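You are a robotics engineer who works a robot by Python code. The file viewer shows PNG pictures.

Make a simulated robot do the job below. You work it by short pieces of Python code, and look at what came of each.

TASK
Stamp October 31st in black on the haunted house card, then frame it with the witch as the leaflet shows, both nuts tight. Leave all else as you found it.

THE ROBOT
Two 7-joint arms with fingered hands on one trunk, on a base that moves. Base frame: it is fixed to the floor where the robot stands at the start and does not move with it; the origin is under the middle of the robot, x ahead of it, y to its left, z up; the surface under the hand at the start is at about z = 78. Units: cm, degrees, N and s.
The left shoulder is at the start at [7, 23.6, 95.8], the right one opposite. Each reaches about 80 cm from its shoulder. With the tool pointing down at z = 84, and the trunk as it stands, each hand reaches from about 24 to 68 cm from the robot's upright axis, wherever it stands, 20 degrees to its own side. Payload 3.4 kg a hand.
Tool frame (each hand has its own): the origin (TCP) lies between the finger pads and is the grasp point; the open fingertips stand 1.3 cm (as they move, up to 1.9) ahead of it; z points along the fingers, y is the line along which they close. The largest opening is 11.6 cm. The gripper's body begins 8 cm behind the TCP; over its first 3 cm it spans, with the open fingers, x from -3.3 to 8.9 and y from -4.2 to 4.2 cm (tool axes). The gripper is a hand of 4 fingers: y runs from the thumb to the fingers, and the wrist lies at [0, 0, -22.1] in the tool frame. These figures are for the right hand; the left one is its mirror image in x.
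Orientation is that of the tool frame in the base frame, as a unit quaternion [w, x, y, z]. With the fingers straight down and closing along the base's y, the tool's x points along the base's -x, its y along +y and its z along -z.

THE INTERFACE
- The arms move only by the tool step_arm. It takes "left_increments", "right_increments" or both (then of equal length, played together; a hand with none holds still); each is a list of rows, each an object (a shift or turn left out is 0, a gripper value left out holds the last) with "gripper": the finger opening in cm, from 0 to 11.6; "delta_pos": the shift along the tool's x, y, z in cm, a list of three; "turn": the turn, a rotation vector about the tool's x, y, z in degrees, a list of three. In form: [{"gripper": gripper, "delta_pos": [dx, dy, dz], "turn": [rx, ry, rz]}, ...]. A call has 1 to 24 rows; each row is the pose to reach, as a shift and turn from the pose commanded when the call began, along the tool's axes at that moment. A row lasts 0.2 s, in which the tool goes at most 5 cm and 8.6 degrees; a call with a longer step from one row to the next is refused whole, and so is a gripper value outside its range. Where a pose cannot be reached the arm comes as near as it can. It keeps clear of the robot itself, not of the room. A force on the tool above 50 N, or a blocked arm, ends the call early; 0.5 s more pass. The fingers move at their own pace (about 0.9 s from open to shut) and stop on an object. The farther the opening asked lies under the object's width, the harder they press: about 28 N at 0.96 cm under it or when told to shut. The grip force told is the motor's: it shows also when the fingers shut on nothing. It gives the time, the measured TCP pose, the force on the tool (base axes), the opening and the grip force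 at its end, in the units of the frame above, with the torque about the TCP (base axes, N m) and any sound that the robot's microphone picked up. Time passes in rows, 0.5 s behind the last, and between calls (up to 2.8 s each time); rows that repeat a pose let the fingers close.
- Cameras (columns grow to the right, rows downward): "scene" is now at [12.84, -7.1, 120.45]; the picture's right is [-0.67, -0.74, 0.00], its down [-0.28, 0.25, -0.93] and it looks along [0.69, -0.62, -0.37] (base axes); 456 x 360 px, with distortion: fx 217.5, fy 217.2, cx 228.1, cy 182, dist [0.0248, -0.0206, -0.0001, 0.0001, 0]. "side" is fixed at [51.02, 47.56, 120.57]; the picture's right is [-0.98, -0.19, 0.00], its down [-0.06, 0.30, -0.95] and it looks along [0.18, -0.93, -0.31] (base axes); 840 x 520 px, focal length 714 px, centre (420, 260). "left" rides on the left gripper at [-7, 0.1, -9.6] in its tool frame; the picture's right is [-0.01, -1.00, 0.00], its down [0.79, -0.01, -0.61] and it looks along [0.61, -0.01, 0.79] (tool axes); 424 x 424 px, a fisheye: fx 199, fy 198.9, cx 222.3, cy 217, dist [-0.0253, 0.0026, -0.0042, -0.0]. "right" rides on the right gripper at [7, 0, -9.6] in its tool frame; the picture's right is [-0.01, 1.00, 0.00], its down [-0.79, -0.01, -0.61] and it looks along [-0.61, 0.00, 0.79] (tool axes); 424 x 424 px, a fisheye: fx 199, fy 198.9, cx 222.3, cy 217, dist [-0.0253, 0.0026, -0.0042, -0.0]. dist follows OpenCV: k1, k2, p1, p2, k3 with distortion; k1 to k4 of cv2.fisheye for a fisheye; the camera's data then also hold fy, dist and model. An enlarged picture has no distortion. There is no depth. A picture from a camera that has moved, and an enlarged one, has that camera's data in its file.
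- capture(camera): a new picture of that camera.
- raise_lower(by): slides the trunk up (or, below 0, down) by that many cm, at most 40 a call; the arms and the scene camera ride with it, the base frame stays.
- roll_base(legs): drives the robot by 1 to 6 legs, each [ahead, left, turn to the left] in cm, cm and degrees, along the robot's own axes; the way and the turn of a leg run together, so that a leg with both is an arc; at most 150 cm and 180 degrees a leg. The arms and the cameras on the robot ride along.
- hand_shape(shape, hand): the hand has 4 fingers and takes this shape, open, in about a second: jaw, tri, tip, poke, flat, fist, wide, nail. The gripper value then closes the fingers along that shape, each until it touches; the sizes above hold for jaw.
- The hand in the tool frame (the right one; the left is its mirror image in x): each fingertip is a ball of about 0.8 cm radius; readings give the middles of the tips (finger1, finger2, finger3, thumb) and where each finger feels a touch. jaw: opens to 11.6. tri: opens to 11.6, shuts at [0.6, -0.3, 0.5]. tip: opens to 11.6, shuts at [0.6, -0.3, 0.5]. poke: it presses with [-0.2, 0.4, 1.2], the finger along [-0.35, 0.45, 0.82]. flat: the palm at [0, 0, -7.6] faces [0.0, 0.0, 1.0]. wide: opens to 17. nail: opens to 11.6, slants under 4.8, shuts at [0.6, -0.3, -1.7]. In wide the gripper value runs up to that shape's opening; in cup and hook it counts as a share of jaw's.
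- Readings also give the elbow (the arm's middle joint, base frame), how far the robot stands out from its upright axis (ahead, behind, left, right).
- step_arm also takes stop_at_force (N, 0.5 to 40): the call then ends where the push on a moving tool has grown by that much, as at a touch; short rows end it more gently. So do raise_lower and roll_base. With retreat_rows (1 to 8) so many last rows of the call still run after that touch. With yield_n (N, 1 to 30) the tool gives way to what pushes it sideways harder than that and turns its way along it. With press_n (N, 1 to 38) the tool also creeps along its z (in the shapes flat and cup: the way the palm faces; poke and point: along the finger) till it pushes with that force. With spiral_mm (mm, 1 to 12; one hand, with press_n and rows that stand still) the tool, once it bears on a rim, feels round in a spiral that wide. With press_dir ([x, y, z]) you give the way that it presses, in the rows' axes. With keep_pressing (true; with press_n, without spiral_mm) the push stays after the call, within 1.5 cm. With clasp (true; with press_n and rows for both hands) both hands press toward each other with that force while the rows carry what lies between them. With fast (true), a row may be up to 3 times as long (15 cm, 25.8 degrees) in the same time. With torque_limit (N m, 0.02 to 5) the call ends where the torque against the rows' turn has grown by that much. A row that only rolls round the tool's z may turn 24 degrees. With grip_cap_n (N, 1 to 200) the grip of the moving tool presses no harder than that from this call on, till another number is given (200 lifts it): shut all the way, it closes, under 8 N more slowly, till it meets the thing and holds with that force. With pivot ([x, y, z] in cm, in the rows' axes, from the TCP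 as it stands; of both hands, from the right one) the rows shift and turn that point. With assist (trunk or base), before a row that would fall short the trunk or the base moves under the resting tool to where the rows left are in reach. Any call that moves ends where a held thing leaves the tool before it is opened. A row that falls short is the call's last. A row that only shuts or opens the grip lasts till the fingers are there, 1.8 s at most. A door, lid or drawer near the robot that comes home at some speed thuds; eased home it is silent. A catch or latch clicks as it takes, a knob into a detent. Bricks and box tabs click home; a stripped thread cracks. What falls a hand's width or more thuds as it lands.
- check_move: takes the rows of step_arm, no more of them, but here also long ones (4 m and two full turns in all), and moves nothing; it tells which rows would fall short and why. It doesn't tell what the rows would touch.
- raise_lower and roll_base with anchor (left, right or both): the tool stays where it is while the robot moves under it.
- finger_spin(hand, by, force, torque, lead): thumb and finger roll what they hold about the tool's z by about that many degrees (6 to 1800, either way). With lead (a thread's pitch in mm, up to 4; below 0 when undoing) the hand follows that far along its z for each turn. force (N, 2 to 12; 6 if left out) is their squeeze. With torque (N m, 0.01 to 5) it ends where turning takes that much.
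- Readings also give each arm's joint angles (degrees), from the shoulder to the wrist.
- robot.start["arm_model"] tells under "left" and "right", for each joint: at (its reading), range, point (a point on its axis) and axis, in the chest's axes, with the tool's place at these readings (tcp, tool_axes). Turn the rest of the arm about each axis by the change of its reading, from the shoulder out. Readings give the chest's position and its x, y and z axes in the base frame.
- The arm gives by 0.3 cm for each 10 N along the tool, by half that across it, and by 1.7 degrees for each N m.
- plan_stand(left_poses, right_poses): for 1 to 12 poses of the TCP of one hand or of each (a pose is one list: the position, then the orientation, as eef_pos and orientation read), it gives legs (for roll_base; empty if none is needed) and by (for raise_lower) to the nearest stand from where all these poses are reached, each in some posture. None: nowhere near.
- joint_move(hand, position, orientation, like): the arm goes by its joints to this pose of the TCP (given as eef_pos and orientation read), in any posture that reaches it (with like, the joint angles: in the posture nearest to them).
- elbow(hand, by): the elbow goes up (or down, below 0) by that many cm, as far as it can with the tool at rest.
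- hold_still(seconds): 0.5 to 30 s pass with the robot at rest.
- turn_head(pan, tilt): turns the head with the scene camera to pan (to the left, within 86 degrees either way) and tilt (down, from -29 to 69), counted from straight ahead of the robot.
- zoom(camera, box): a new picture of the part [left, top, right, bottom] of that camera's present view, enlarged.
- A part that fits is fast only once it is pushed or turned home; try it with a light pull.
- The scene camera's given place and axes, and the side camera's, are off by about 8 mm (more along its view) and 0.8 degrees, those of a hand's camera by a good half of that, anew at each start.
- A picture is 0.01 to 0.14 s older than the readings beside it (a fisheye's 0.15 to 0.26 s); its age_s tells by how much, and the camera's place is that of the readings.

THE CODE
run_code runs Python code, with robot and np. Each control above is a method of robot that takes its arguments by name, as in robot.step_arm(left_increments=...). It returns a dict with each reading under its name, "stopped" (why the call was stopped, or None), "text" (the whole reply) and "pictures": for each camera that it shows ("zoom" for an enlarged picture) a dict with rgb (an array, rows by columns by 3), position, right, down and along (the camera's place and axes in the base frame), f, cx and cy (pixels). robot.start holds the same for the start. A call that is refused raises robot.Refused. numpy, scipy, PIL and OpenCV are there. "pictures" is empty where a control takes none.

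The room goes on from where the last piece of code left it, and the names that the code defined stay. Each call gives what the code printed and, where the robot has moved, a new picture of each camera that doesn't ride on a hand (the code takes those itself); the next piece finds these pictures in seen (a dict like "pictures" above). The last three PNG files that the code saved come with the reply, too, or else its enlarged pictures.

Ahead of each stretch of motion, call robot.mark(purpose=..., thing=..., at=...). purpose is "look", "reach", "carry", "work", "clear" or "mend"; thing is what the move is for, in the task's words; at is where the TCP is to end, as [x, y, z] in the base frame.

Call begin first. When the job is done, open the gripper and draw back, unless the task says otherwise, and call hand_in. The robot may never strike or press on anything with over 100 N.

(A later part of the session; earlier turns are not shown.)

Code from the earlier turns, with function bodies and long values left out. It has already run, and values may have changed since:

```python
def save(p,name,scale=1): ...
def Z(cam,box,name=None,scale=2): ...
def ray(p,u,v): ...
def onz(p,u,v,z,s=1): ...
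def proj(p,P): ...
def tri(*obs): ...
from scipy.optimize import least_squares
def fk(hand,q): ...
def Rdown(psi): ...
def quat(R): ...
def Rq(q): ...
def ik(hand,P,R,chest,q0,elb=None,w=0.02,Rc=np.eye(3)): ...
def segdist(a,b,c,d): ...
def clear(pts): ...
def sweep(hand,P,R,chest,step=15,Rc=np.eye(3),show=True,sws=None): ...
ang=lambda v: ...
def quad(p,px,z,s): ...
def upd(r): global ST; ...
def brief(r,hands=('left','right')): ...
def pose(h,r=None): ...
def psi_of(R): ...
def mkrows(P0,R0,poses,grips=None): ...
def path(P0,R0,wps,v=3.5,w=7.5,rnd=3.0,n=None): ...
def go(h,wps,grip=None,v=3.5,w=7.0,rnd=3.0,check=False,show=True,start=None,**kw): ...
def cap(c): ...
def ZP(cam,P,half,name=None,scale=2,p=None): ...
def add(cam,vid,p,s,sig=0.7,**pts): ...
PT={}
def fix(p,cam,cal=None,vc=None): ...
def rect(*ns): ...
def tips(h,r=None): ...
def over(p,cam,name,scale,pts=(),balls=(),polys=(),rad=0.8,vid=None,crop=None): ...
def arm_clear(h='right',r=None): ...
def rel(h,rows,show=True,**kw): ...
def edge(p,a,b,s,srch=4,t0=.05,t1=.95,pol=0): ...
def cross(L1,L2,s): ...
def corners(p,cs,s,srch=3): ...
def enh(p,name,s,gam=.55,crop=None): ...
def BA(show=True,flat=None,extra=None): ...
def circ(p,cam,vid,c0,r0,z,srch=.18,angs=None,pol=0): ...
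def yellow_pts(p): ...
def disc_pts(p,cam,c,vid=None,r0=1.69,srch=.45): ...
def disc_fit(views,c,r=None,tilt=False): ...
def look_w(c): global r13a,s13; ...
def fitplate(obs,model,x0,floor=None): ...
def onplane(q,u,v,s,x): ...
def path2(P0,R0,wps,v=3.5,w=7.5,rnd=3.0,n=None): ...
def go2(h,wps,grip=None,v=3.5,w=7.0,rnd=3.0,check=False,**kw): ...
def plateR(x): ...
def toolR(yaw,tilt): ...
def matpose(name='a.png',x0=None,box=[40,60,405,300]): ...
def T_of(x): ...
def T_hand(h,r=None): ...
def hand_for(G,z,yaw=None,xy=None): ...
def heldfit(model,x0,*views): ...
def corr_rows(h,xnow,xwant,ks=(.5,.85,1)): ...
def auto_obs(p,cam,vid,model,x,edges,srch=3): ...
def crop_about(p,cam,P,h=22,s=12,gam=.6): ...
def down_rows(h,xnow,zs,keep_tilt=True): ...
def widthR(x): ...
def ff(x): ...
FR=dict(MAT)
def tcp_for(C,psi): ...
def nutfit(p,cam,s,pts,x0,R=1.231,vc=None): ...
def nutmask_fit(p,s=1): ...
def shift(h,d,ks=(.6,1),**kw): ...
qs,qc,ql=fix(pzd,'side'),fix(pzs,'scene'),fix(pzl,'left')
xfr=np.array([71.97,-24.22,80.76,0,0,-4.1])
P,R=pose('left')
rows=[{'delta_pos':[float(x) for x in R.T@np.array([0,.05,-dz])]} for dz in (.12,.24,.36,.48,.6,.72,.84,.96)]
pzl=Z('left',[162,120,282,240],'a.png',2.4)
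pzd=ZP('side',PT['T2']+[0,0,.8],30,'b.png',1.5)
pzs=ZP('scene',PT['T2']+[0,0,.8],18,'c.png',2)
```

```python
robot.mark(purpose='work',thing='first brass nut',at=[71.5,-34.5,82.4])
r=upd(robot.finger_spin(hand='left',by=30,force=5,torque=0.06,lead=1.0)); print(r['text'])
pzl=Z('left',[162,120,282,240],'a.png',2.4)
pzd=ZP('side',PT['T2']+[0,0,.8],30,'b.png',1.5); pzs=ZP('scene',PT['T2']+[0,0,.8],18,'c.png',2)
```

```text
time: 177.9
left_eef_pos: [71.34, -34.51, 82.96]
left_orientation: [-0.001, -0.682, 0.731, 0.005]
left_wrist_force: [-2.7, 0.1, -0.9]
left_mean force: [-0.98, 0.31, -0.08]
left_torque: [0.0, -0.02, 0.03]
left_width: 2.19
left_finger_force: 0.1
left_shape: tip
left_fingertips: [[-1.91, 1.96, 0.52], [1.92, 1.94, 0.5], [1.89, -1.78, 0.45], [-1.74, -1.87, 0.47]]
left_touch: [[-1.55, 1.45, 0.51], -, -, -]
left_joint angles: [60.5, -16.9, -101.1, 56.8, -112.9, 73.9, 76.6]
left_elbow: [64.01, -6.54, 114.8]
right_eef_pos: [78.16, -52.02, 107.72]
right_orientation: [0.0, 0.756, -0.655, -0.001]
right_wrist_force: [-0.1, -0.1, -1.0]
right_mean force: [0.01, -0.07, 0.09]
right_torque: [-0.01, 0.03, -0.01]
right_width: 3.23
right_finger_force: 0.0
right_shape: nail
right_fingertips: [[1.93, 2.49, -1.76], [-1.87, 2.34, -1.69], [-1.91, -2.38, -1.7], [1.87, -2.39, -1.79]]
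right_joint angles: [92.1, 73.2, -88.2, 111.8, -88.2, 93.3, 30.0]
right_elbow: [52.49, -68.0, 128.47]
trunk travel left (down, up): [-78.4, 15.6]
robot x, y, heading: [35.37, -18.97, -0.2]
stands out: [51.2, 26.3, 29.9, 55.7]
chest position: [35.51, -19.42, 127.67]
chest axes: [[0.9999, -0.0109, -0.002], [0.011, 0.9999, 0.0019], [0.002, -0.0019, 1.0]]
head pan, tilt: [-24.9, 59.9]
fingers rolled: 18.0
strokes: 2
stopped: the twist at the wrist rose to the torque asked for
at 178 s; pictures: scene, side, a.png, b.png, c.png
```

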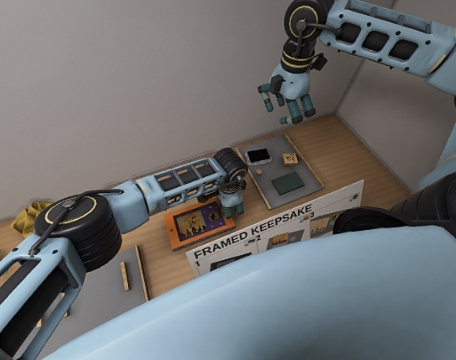

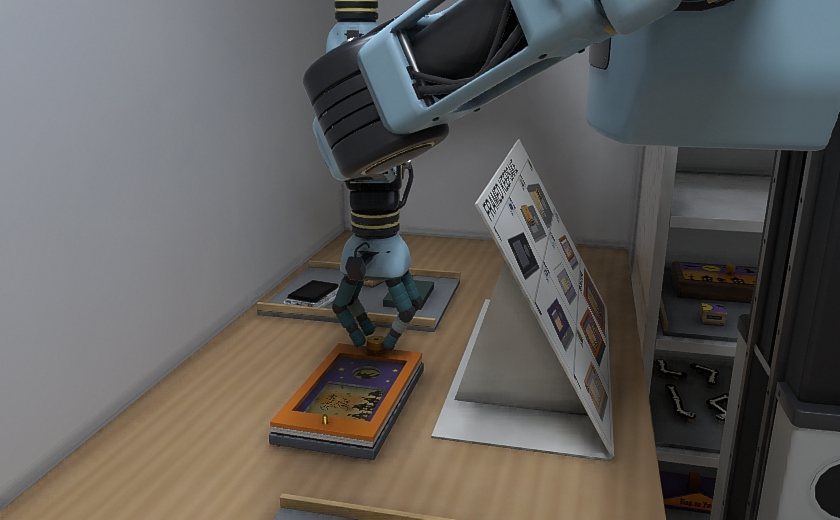

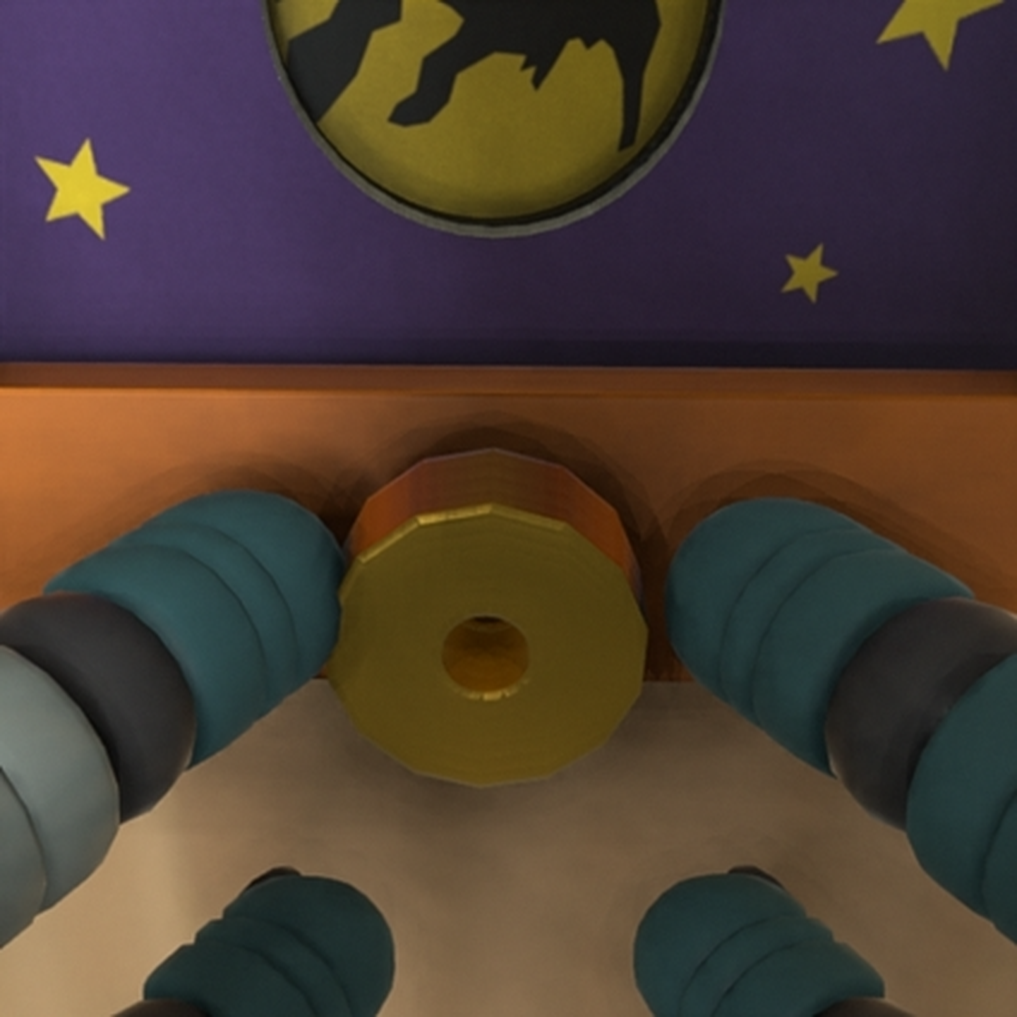

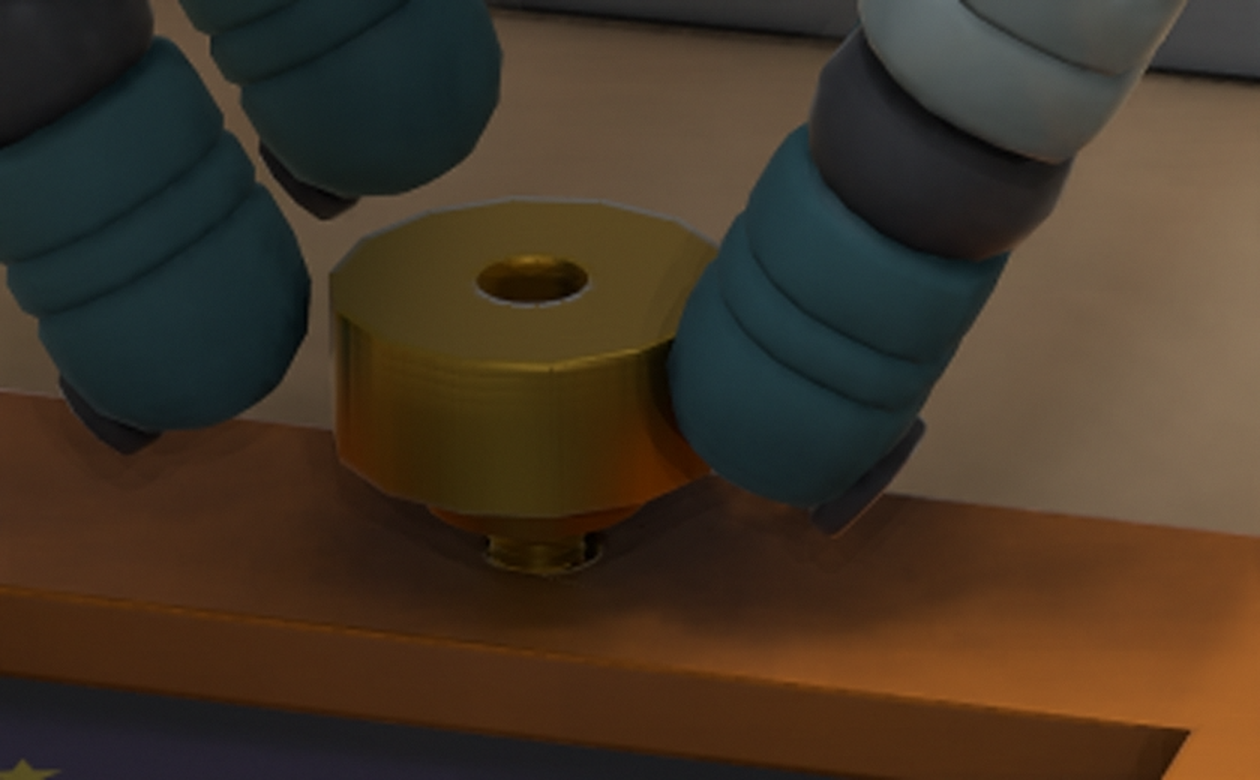

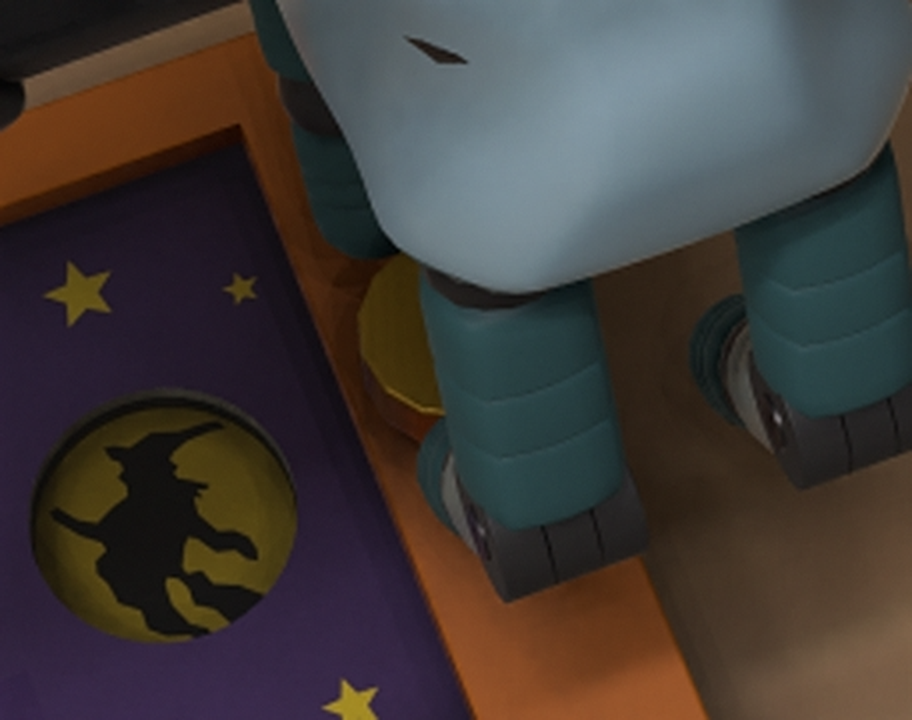

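```python
def nut_in_hand(p,u,v,s,ztool):
    q=fix(p,'left'); P,R=pose('left'); o,d=ray(q,(u+.5)/s-.5,(v+.5)/s-.5); o=R.T@(o-P); d=R.T@d
    return o+d*(ztool-o[2])/d[2]
print(nut_in_hand(pzl,486,657,2.4,0.2), nut_in_hand(pzl,506,616,2.4,0.0))
def prof(total,n,ramp=(.45,.8)):
    w=np.ones(n); k=len(ramp)
    if n>2*k: w[:k]=ramp; w[-k:]=ramp[::-1]
    return np.cumsum(w)/w.sum()*total
NHn=nut_in_hand(pzl,486,657,2.4,0.2); PV=[-1.88,0.0,0.0]
d=[float(NHn[0]-PV[0]),float(NHn[1]-PV[1]),0.2]; print(d)
rows=[{'delta_pos':d,'gripper':3.6}]+[{'delta_pos':d,'turn':[0,0,float(a)]} for a in prof(-74.9,5,(.6,))]
try:
    print(robot.check_move(left_increments=rows,pivot=PV)['text'])
except Exception as e: print('check',e)
```

```text
[-1.31  0.    0.2 ] [-1.78 -0.15  0.  ]
[0.5696665072807718, 0.003325004027148498, 0.2]
every row is in reach
left fingertips at the last pose, as now bent (base frame): [[70.9, -35.2, 82.2], [74.5, -36.4, 82.1], [75.7, -32.8, 82.1], [72.2, -31.6, 82.2]]
at 178 s; pictures: scene, side
```

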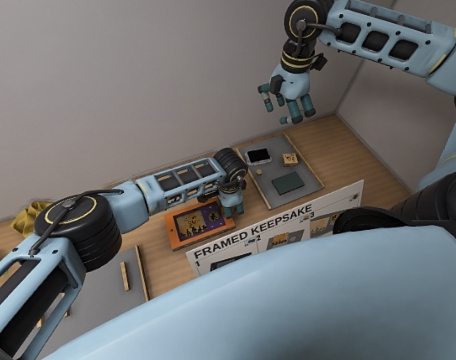

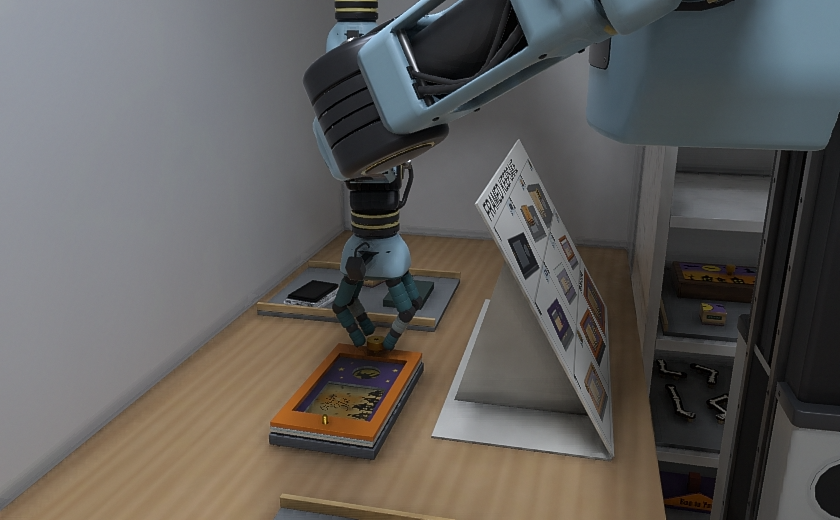

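```python
rz=robot.zoom(camera='left',box=[162,120,282,240]); print([k for k in rz.keys()][:12]); pz_=rz['pictures']['zoom']
rc=robot.capture(camera='left'); print([k for k in rc.keys()][:12]); pc_=rc['pictures']['left']
print(pz_['position'],pc_['position'],pzl['position'])
for rr in (rz,rc):
    if 'left_eef_pos' in rr: print(rr['left_eef_pos'],rr['left_orientation'])
P,R=pose('left'); print(P, R.T@(np.array(pc_['position'])-P), R.T@np.array(pc_['along']), R.T@np.array(pc_['right']))
print(robot.start['pictures']['left']['position'])
Ps,Rs=np.array(robot.start['left_eef_pos']),Rq(robot.start['left_orientation']); p0=robot.start['pictures']['left']
print(Rs.T@(np.array(p0['position'])-Ps),[ (Rs.T@np.array(p0[k])).round(4).tolist() for k in ('right','down','along')])
save(pz_,'a.png',2.4)
```

```text
['stopped', 'text', '3.10 times; it has an f, cx and cy of its own', 'pictures']
['stopped', 'text', 'taken', 'pictures']
[ 71.93 -27.85  92.57] [ 71.93 -27.85  92.57] [ 71.93 -27.85  92.57]
[ 71.34 -34.51  82.96] [-6.74 -0.04 -9.57] [ 0.61 -0.01  0.79] [-0.01 -1.    0.  ]
[ 55.74  -2.54 112.46]
[-6.94 -0.11 -9.56] [[-0.0091, -1.0, -0.0017], [0.7935, -0.0062, -0.6085], [0.6084, -0.0069, 0.7935]]
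at 178 s; pictures: a.png
```

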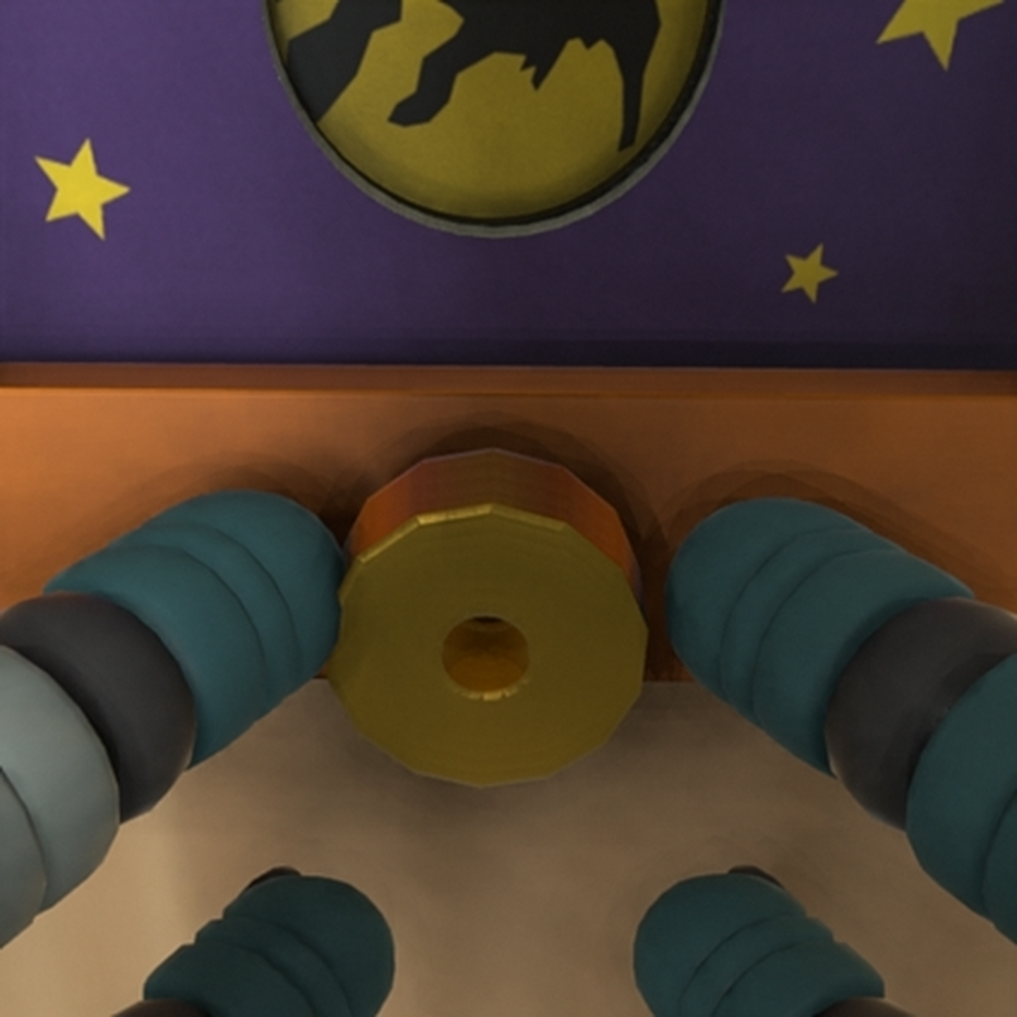

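```python
A0=np.array([[-0.0091,-1.0,-0.0017],[0.7935,-0.0062,-0.6085],[0.6084,-0.0069,0.7935]]).T
Ac=np.stack([pc_['right'],pc_['down'],pc_['along']],1); Az=np.stack([pz_['right'],pz_['down'],pz_['along']],1)
At=A0@Ac.T@Az
TC=dict(pz_); TC.pop('rgb'); TC.update(position=np.array([-7,0.1,-9.6]),right=At[:,0],down=At[:,1],along=At[:,2])
TCf=fix(TC,'left')
def toolpt(u,v,z,s=2.4): return onz(TCf,u,v,z,s)
print('closed rear pair meets',toolpt(519,965,.4), 'tips',toolpt(143,596,.45),toolpt(870,598,.45),toolpt(217,958,.45),toolpt(813,958,.45))
def nut_tool(pts,R=1.231,s=2.4):
    f=lambda x: np.array([np.linalg.norm((toolpt(u,v,x[2],s)-x)[:2])-R for u,v in pts])
    s_=least_squares(f,[-1.9,0,0]); return s_.x
print('first grip',nut_tool([(359,597),(388,537),(443,492),(520,477),(597,493),(653,539),(684,600),(677,663),(644,718),(589,753),(521,765),(452,753),(397,717),(364,662)]))
print('now',nut_tool([(358,557),(417,515),(492,504),(565,522),(621,570),(648,632),(639,694),(604,747),(547,779),(480,787),(413,773),(360,736),(330,680)]))
```

```text
closed rear pair meets [ 1.84 -0.15  0.4 ] tips [-1.93  2.77  0.45] [-1.94 -2.82  0.45] [1.82 2.64 0.45] [ 1.78 -2.86  0.45]
first grip [-1.86 -0.13  0.06]
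now [-1.68  0.13  0.  ]
at 178 s; pictures: none, as the robot has not moved
```

```python
d=[0.26,0.23,0.05]
rows=[{'delta_pos':d,'gripper':3.5}]+[{'delta_pos':d,'turn':[0,0,float(a)]} for a in prof(-74.9,5,(.6,))]
r=rel('left',rows,pivot=PV)
def look(T=None,side=True):
    global pzl,pzd
    pzl=Z('left',[162,120,282,240],'a.png',2.4)
    if side: pzd=ZP('side',(PT['T2'] if T is None else T)+[0,0,.8],30,'b.png',1.5)
look()
```

```text
Traceback (most recent call last):
  File "code122", line 3, in <module>
    r=rel('left',rows,pivot=PV)
  File "code23", line 3, in rel
    r=upd(robot.step_arm(**{h+'_increments':rows},**kw))
          ~~~~~~~~~~~~~~^^^^^^^^^^^^^^^^^^^^^^^^^^^^^^^
Refused: row 2 steps farther than a row can; nothing moved
at 178 s; pictures: scene, side
```

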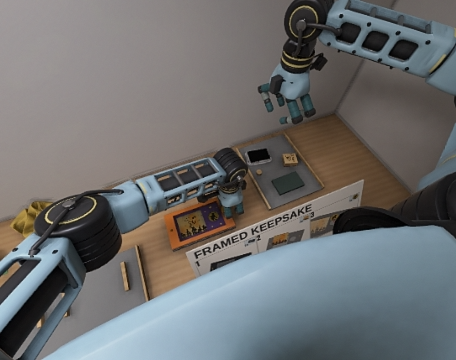

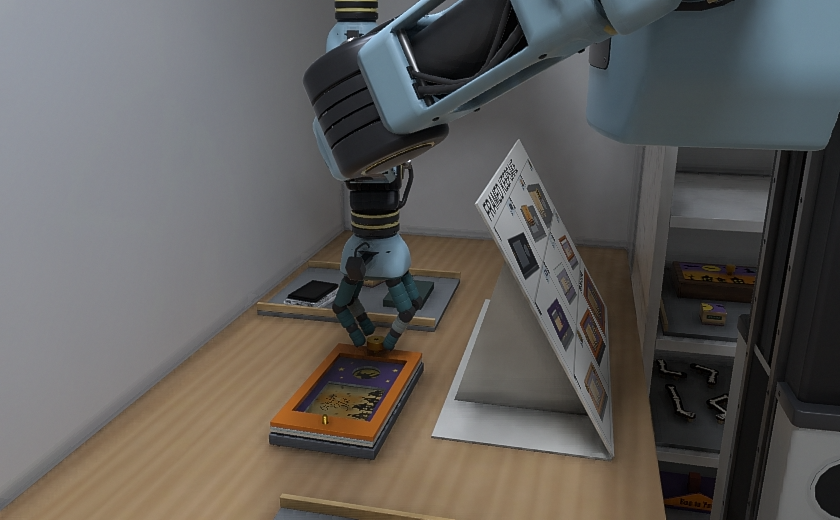

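```python
def look(T=None,side=True):
    global pzl,pzd
    pzl=Z('left',[162,120,282,240],'a.png',2.4)
    if side: pzd=ZP('side',(PT['T2'] if T is None else T)+[0,0,.8],30,'b.png',1.5)
rows=[{'delta_pos':d,'gripper':3.5}]+[{'delta_pos':d,'turn':[0,0,float(a)]} for a in prof(-74.9,6,(.5,))]
r=rel('left',rows,pivot=PV,fast=True)
look()
```

```text
t 179.9 stopped: None
left [ 73.14 -33.62  82.79] psi 160.89 z [-0.007, 0.005, -1.0] F [-0.1, 0.1, 0.7] T [0.02, 0.02, 0.04] w 3.48 grip 0.1 
   q [57.0, -15.4, -94.4, 55.5, -119.2, 76.9, 147.1] elbow [64.16, -5.84, 113.32]
["left joints allow a turn about the tool's z of: [320.0, -30.0]"]
   tips [[-1.93, 2.61, 0.45], [1.88, 2.65, 0.48], [1.92, -2.66, 0.51], [-1.86, -2.63, 0.45]] {}
at 180 s; pictures: scene, side, a.png, b.png
```

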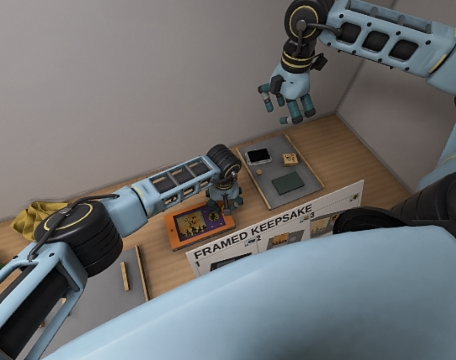

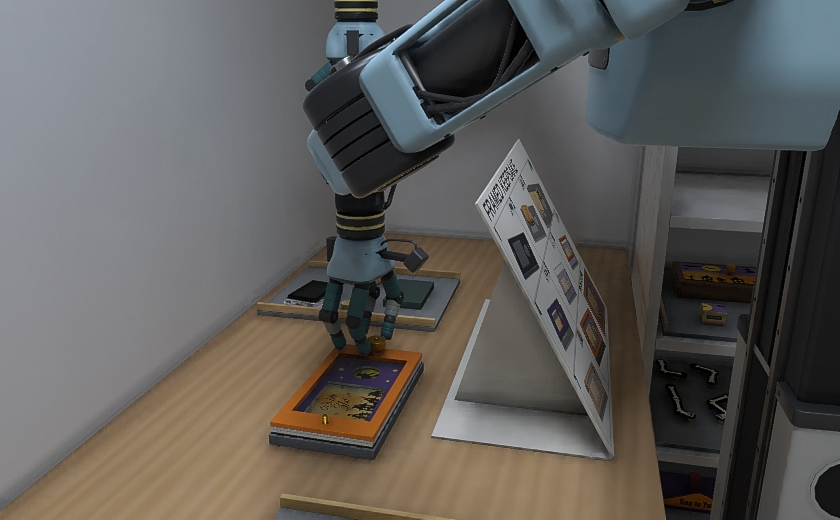

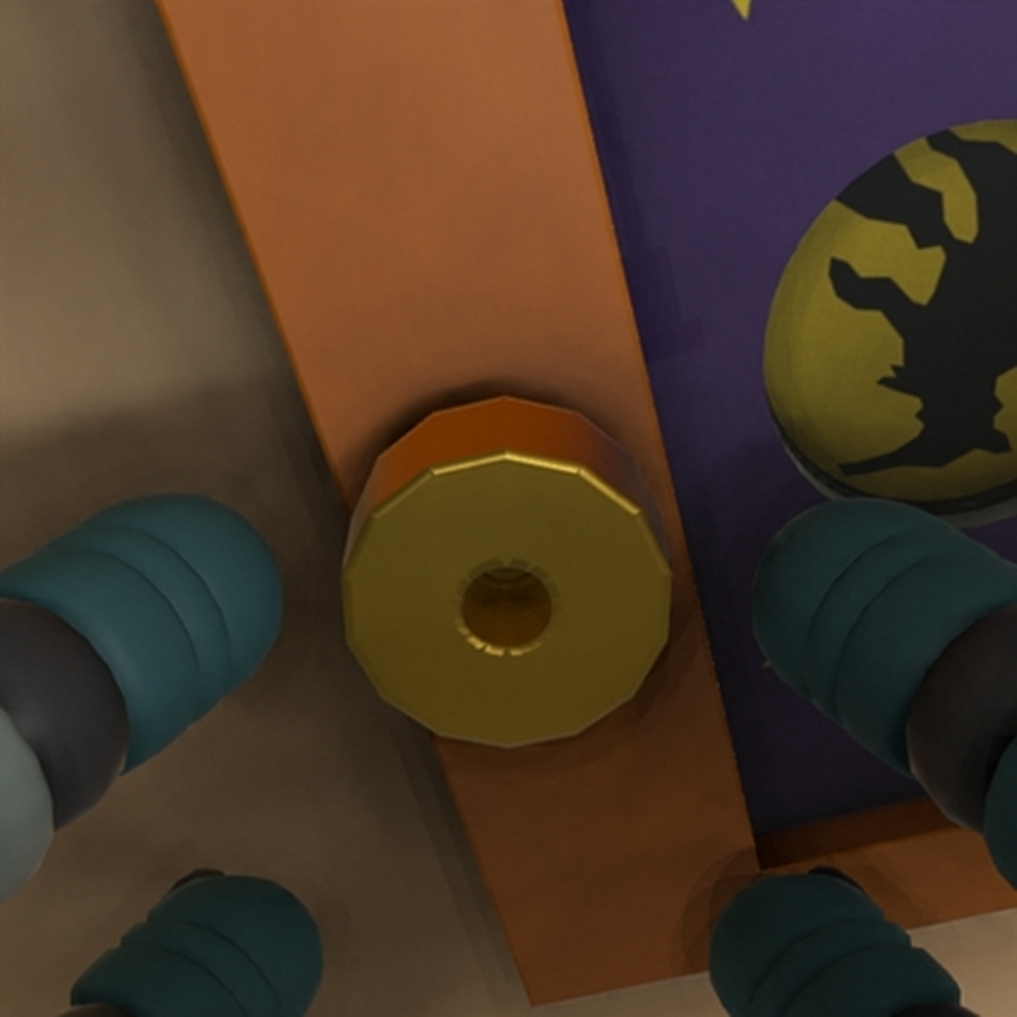

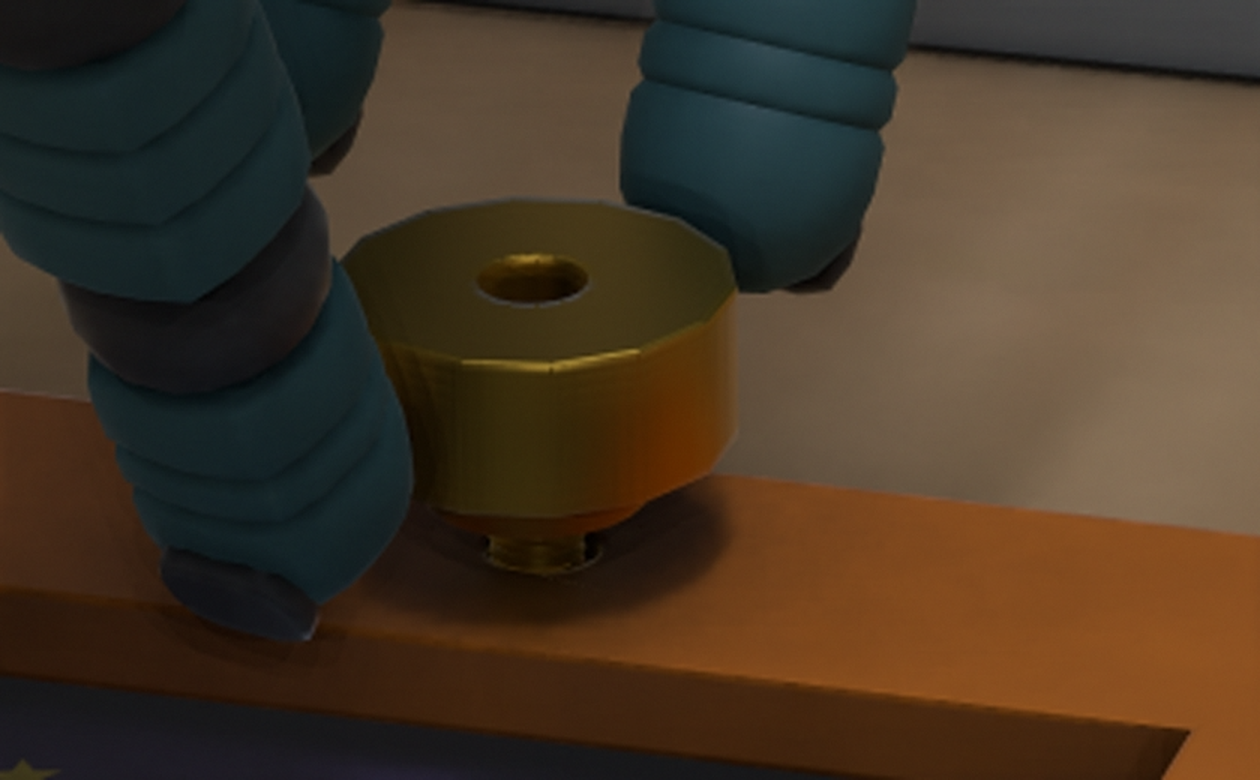

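```python
PV=[-1.9,0.0,0.0]
def fwd(d,ang=308.6,cap_=8,tl=0.2,push=0.06,n=21,show=True):
    rows=[{'delta_pos':[float(x) for x in d]},{'delta_pos':[float(x) for x in d],'gripper':1.2}]
    for i,a in enumerate(prof(ang,n)):
        rows.append({'delta_pos':[float(d[0]),float(d[1]),float(d[2]+push+0.1*a/360)],'turn':[0,0,float(a)]})
    r=rel('left',rows,pivot=PV,fast=True,grip_cap_n=cap_,torque_limit=tl)
    P,R=pose('left'); F=np.array(r['left_wrist_force']); T=np.array(r['left_torque'])
    print('torque about nut',(T-np.cross(R@np.array([PV[0],PV[1],.45])/100,F)).round(3))
    return r
r=fwd([-.13,.08,0.03])
look()
```

```text
t 185.8 stopped: None
left [ 72.83 -31.99  82.74] psi -147.84 z [-0.01, 0.007, -1.0] F [0.9, 0.3, -0.2] T [0.01, 0.02, 0.04] w 1.69 grip 8.5 
   q [71.8, -14.9, -115.3, 61.5, -96.4, 64.3, -155.4] elbow [66.51, -5.43, 118.43]
["left joints allow a turn about the tool's z of: [10.0, -330.0]"]
   tips [[-1.89, 1.77, 0.33], [1.98, 0.8, 0.1], [1.96, -0.56, 0.09], [-1.82, -1.65, 0.42]] {'left_touch': [[-1.76, 1.23, 0.42], None, None, [-1.88, -1.13, 0.38]]}
torque about nut [0.01 0.03 0.04]
at 186 s; pictures: scene, side, a.png, b.png
```

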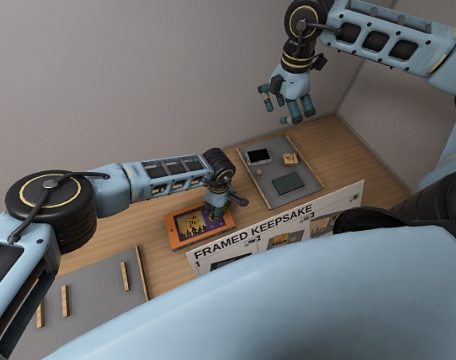

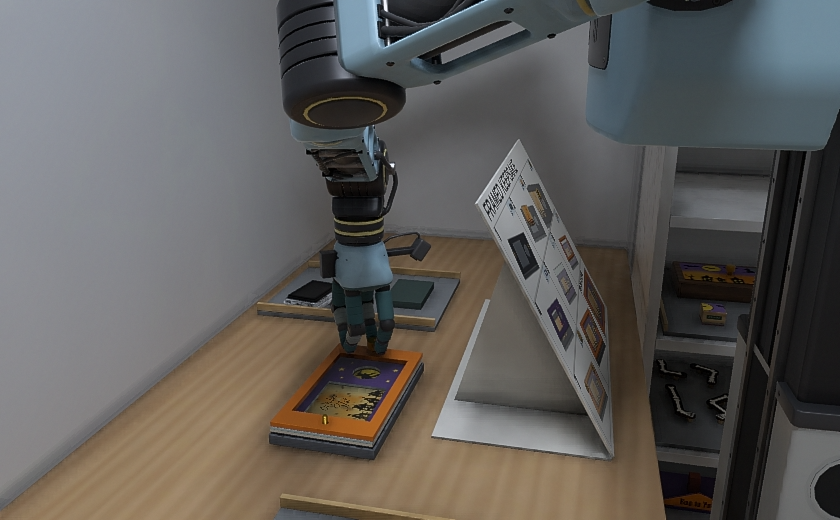

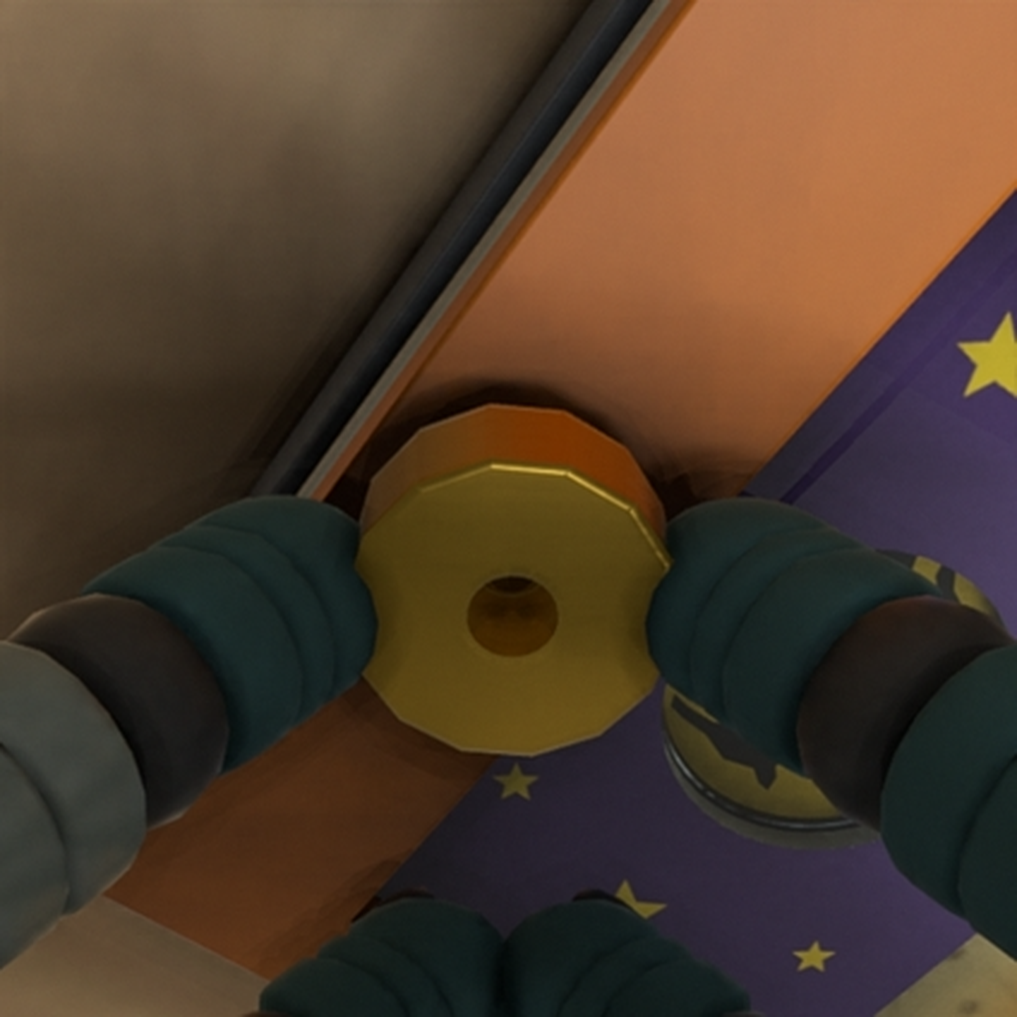

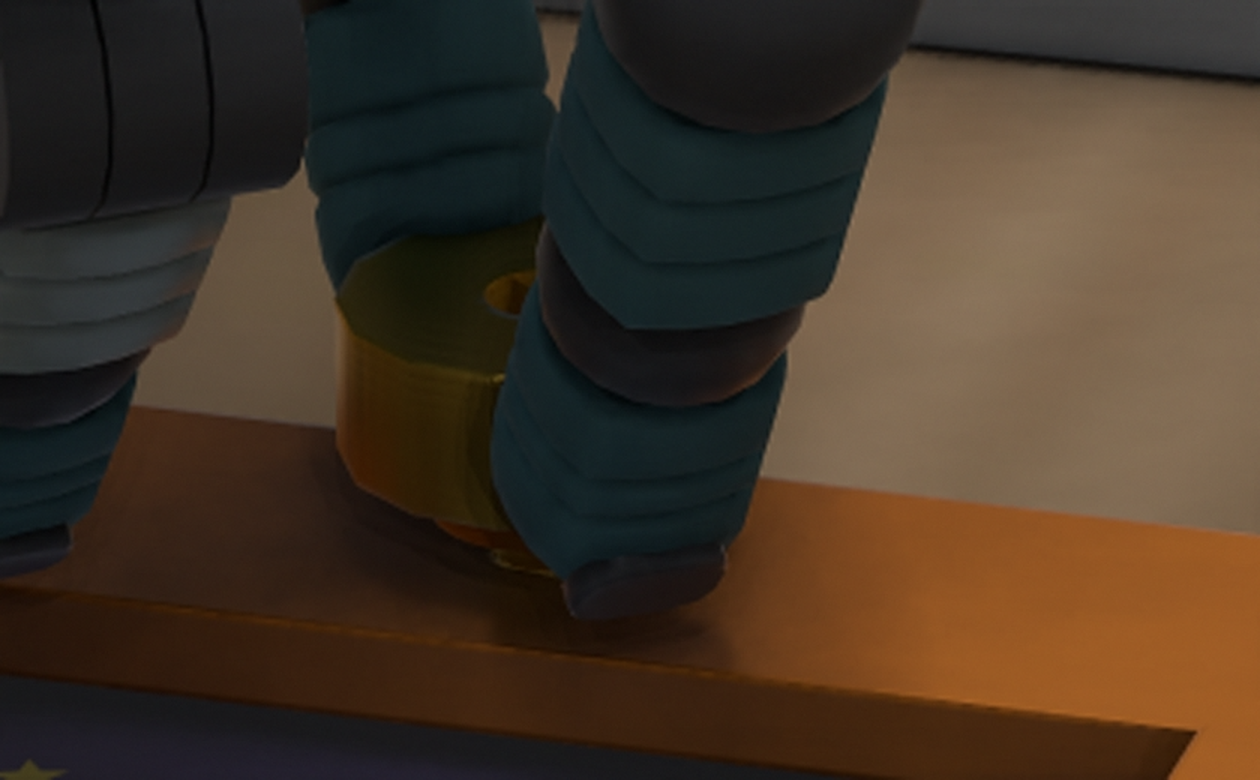

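```python
def back(ang=316,d=(0,0,0),w=3.5):
    d=[float(x) for x in d]
    n=int(np.ceil(ang/21))+1
    rows=[{'gripper':w}]+[{'delta_pos':d,'turn':[0,0,float(a)]} for a in prof(-ang,n,(.5,))]
    return rel('left',rows,pivot=PV,fast=True,show=False)
r=back(316,(0,0,-.05)); print(r['stopped'],r['left_joint angles'],r['left_wrist_force']); p1=Z('left',[162,120,282,240],'c.png',2.4)
r=fwd([0,0,0],316,push=0)
if r['stopped'] is None and np.linalg.norm(r['left_wrist_force'])<5:
    r=back(316); print(r['stopped'],r['left_joint angles'])
look()
```

```text
None [56.8, -14.2, -94.6, 56.8, -119.3, 76.4, 154.8] [0.0, -0.3, 0.0]
t 196.3 stopped: None
left [ 72.88 -32.21  82.6 ] psi -147.70 z [-0.005, 0.003, -1.0] F [1.2, -0.8, -0.1] T [-0.01, -0.03, 0.04] w 1.85 grip 7.9 
   q [71.9, -14.9, -115.6, 61.7, -96.6, 64.0, -154.9] elbow [66.41, -5.45, 118.88]
["left joints allow a turn about the tool's z of: [10.0, -330.0]"]
   tips [[-1.89, 1.67, 0.45], [1.92, 0.69, 0.07], [1.82, -0.75, 0.15], [-1.95, -1.7, 0.43]] {'left_touch': [[-1.88, 1.2, 0.44], None, None, [-1.79, -1.06, 0.41]]}
torque about nut [-0.01 -0.02  0.01]
None [56.9, -14.7, -95.0, 56.0, -119.1, 76.0, 154.7]
at 201 s; pictures: scene, side, c.png, a.png, b.png
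```

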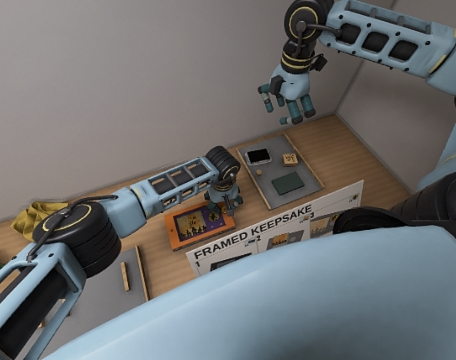

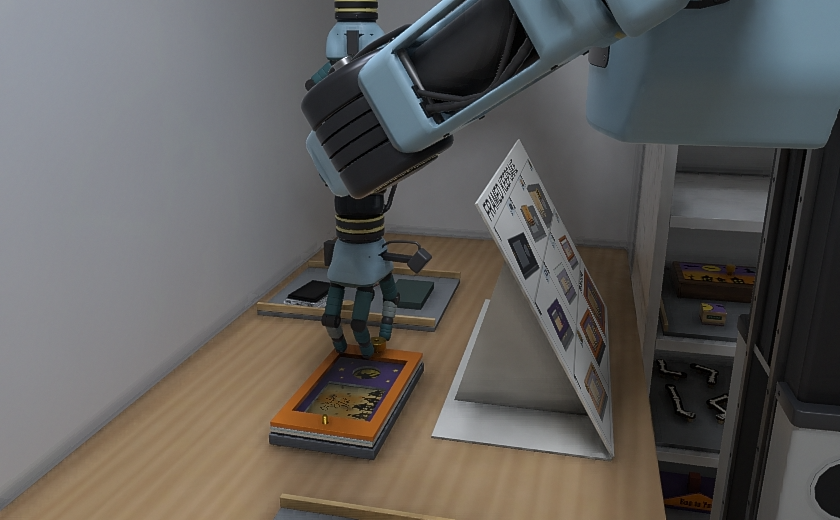

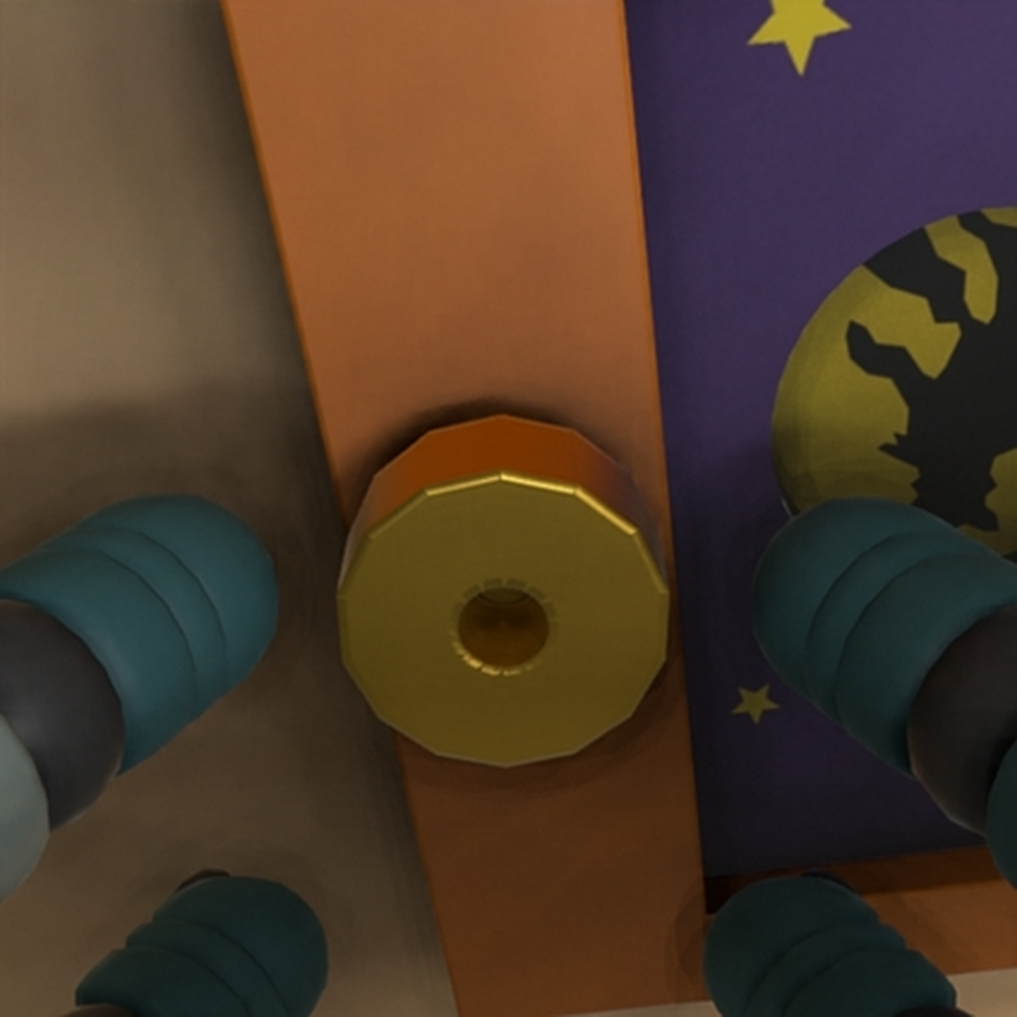

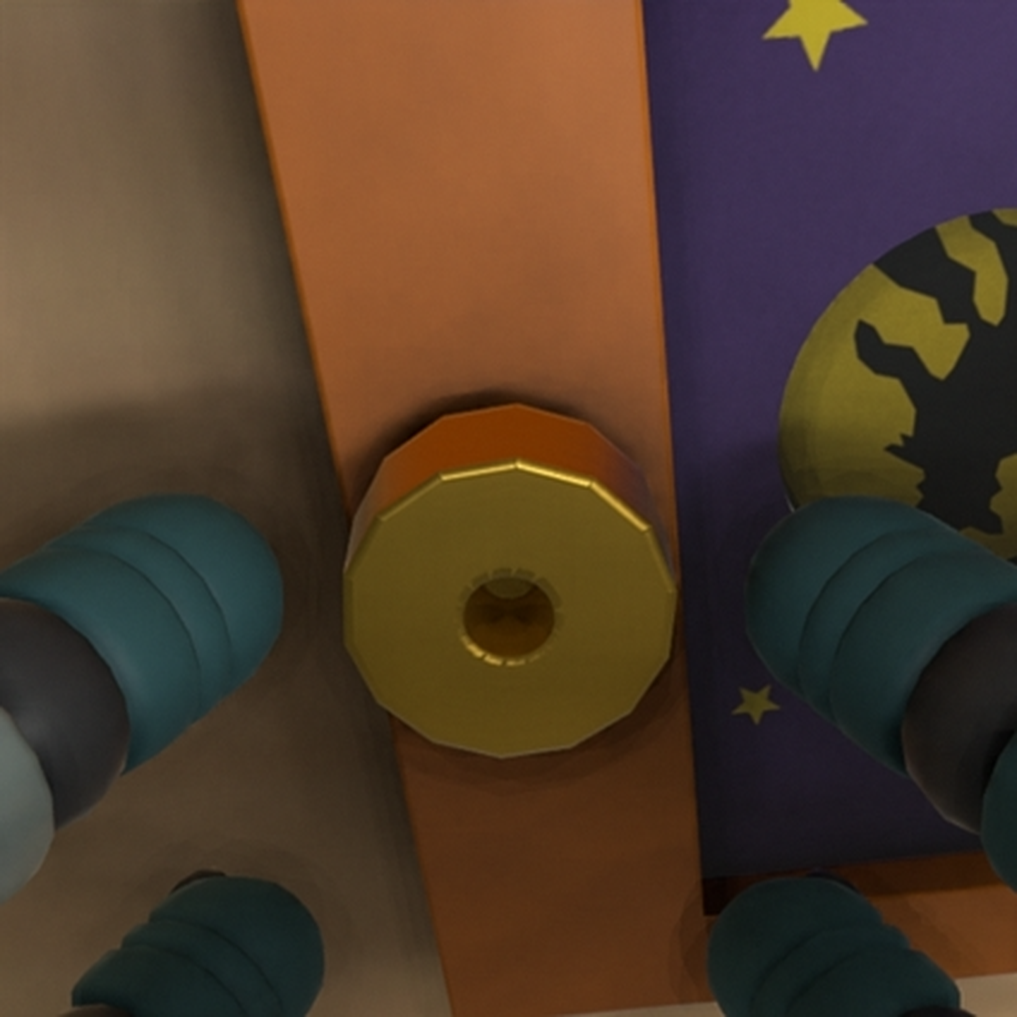

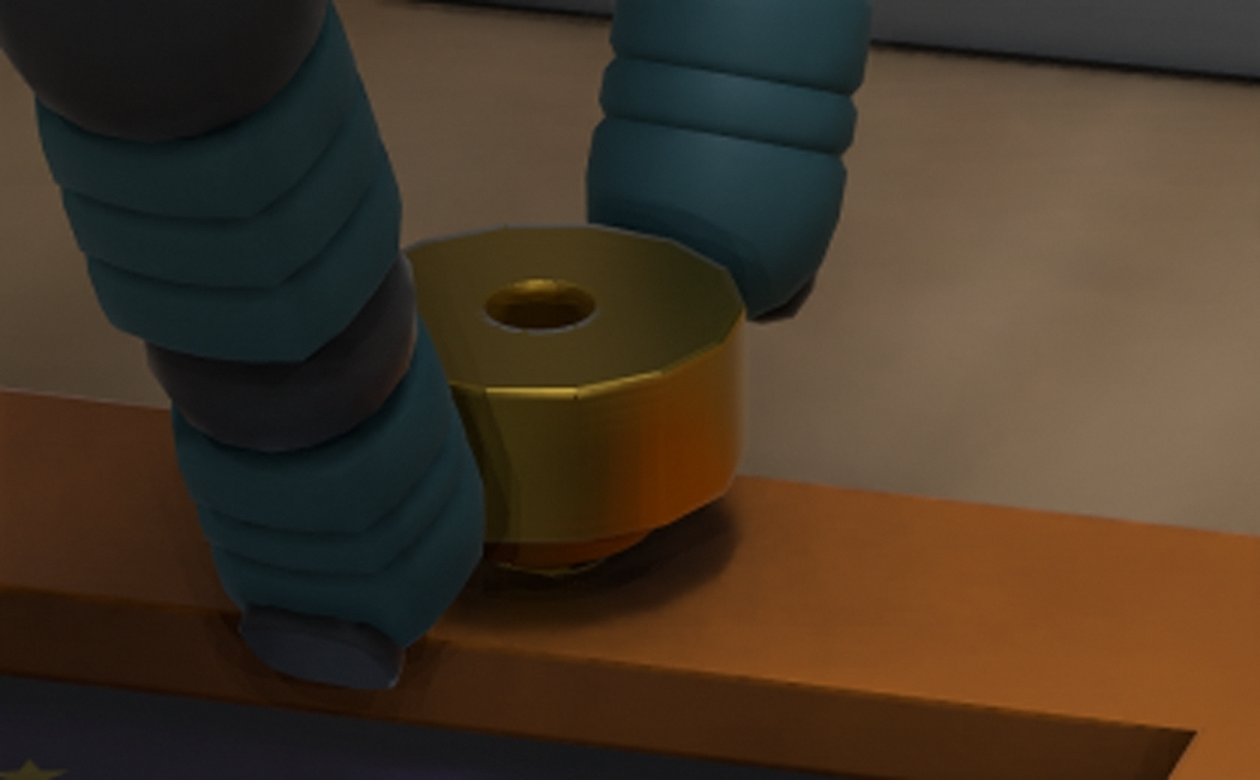

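```python
r=fwd([-.04,.04,0],316,push=0)
if r['stopped'] is None and np.linalg.norm(r['left_wrist_force'])<5:
    r=back(316); print(r['stopped'],r['left_joint angles'])
    r=fwd([0,0,0],316,push=0)
    if r['stopped'] is None and np.linalg.norm(r['left_wrist_force'])<5 and abs(r['left_torque'][2])<0.1:
        r=back(316); print(r['stopped'],r['left_joint angles'])
look()
```

```text
t 207.8 stopped: None
left [ 72.82 -31.9   82.51] psi -147.59 z [-0.005, 0.003, -1.0] F [0.0, 1.3, 0.4] T [0.02, 0.01, 0.0] w 1.62 grip 8.2 
   q [71.6, -15.2, -115.9, 61.2, -96.5, 63.8, -155.1] elbow [66.52, -5.43, 118.6]
["left joints allow a turn about the tool's z of: [10.0, -330.0]"]
   tips [[-1.84, 1.79, 0.52], [1.94, 0.77, 0.1], [1.79, -0.79, 0.08], [-1.91, -1.65, 0.39]] {'left_touch': [[-1.9, 1.26, 0.5], None, None, [-1.76, -1.09, 0.36]]}
torque about nut [0.02 0.   0.02]
None [57.4, -15.0, -95.7, 56.0, -118.3, 76.0, 155.1]
t 218.6 stopped: None
left [ 72.73 -32.16  82.4 ] psi -147.59 z [-0.006, 0.0, -1.0] F [-0.2, 0.4, 0.3] T [-0.02, 0.02, 0.04] w 1.64 grip 7.8 
   q [71.9, -15.0, -115.9, 61.7, -96.2, 63.7, -154.9] elbow [66.35, -5.52, 118.6]
["left joints allow a turn about the tool's z of: [10.0, -330.0]"]
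   tips [[-1.94, 1.77, 0.32], [1.86, 0.68, 0.15], [1.98, -0.65, 0.14], [-1.98, -1.59, 0.39]] {'left_touch': [[-1.88, 1.17, 0.36], None, None, [-1.92, -1.1, 0.38]]}
torque about nut [-0.02  0.01  0.05]
None [57.7, -15.3, -96.2, 55.7, -117.6, 75.6, 155.2]
at 224 s; pictures: scene, side, a.png, b.png
```

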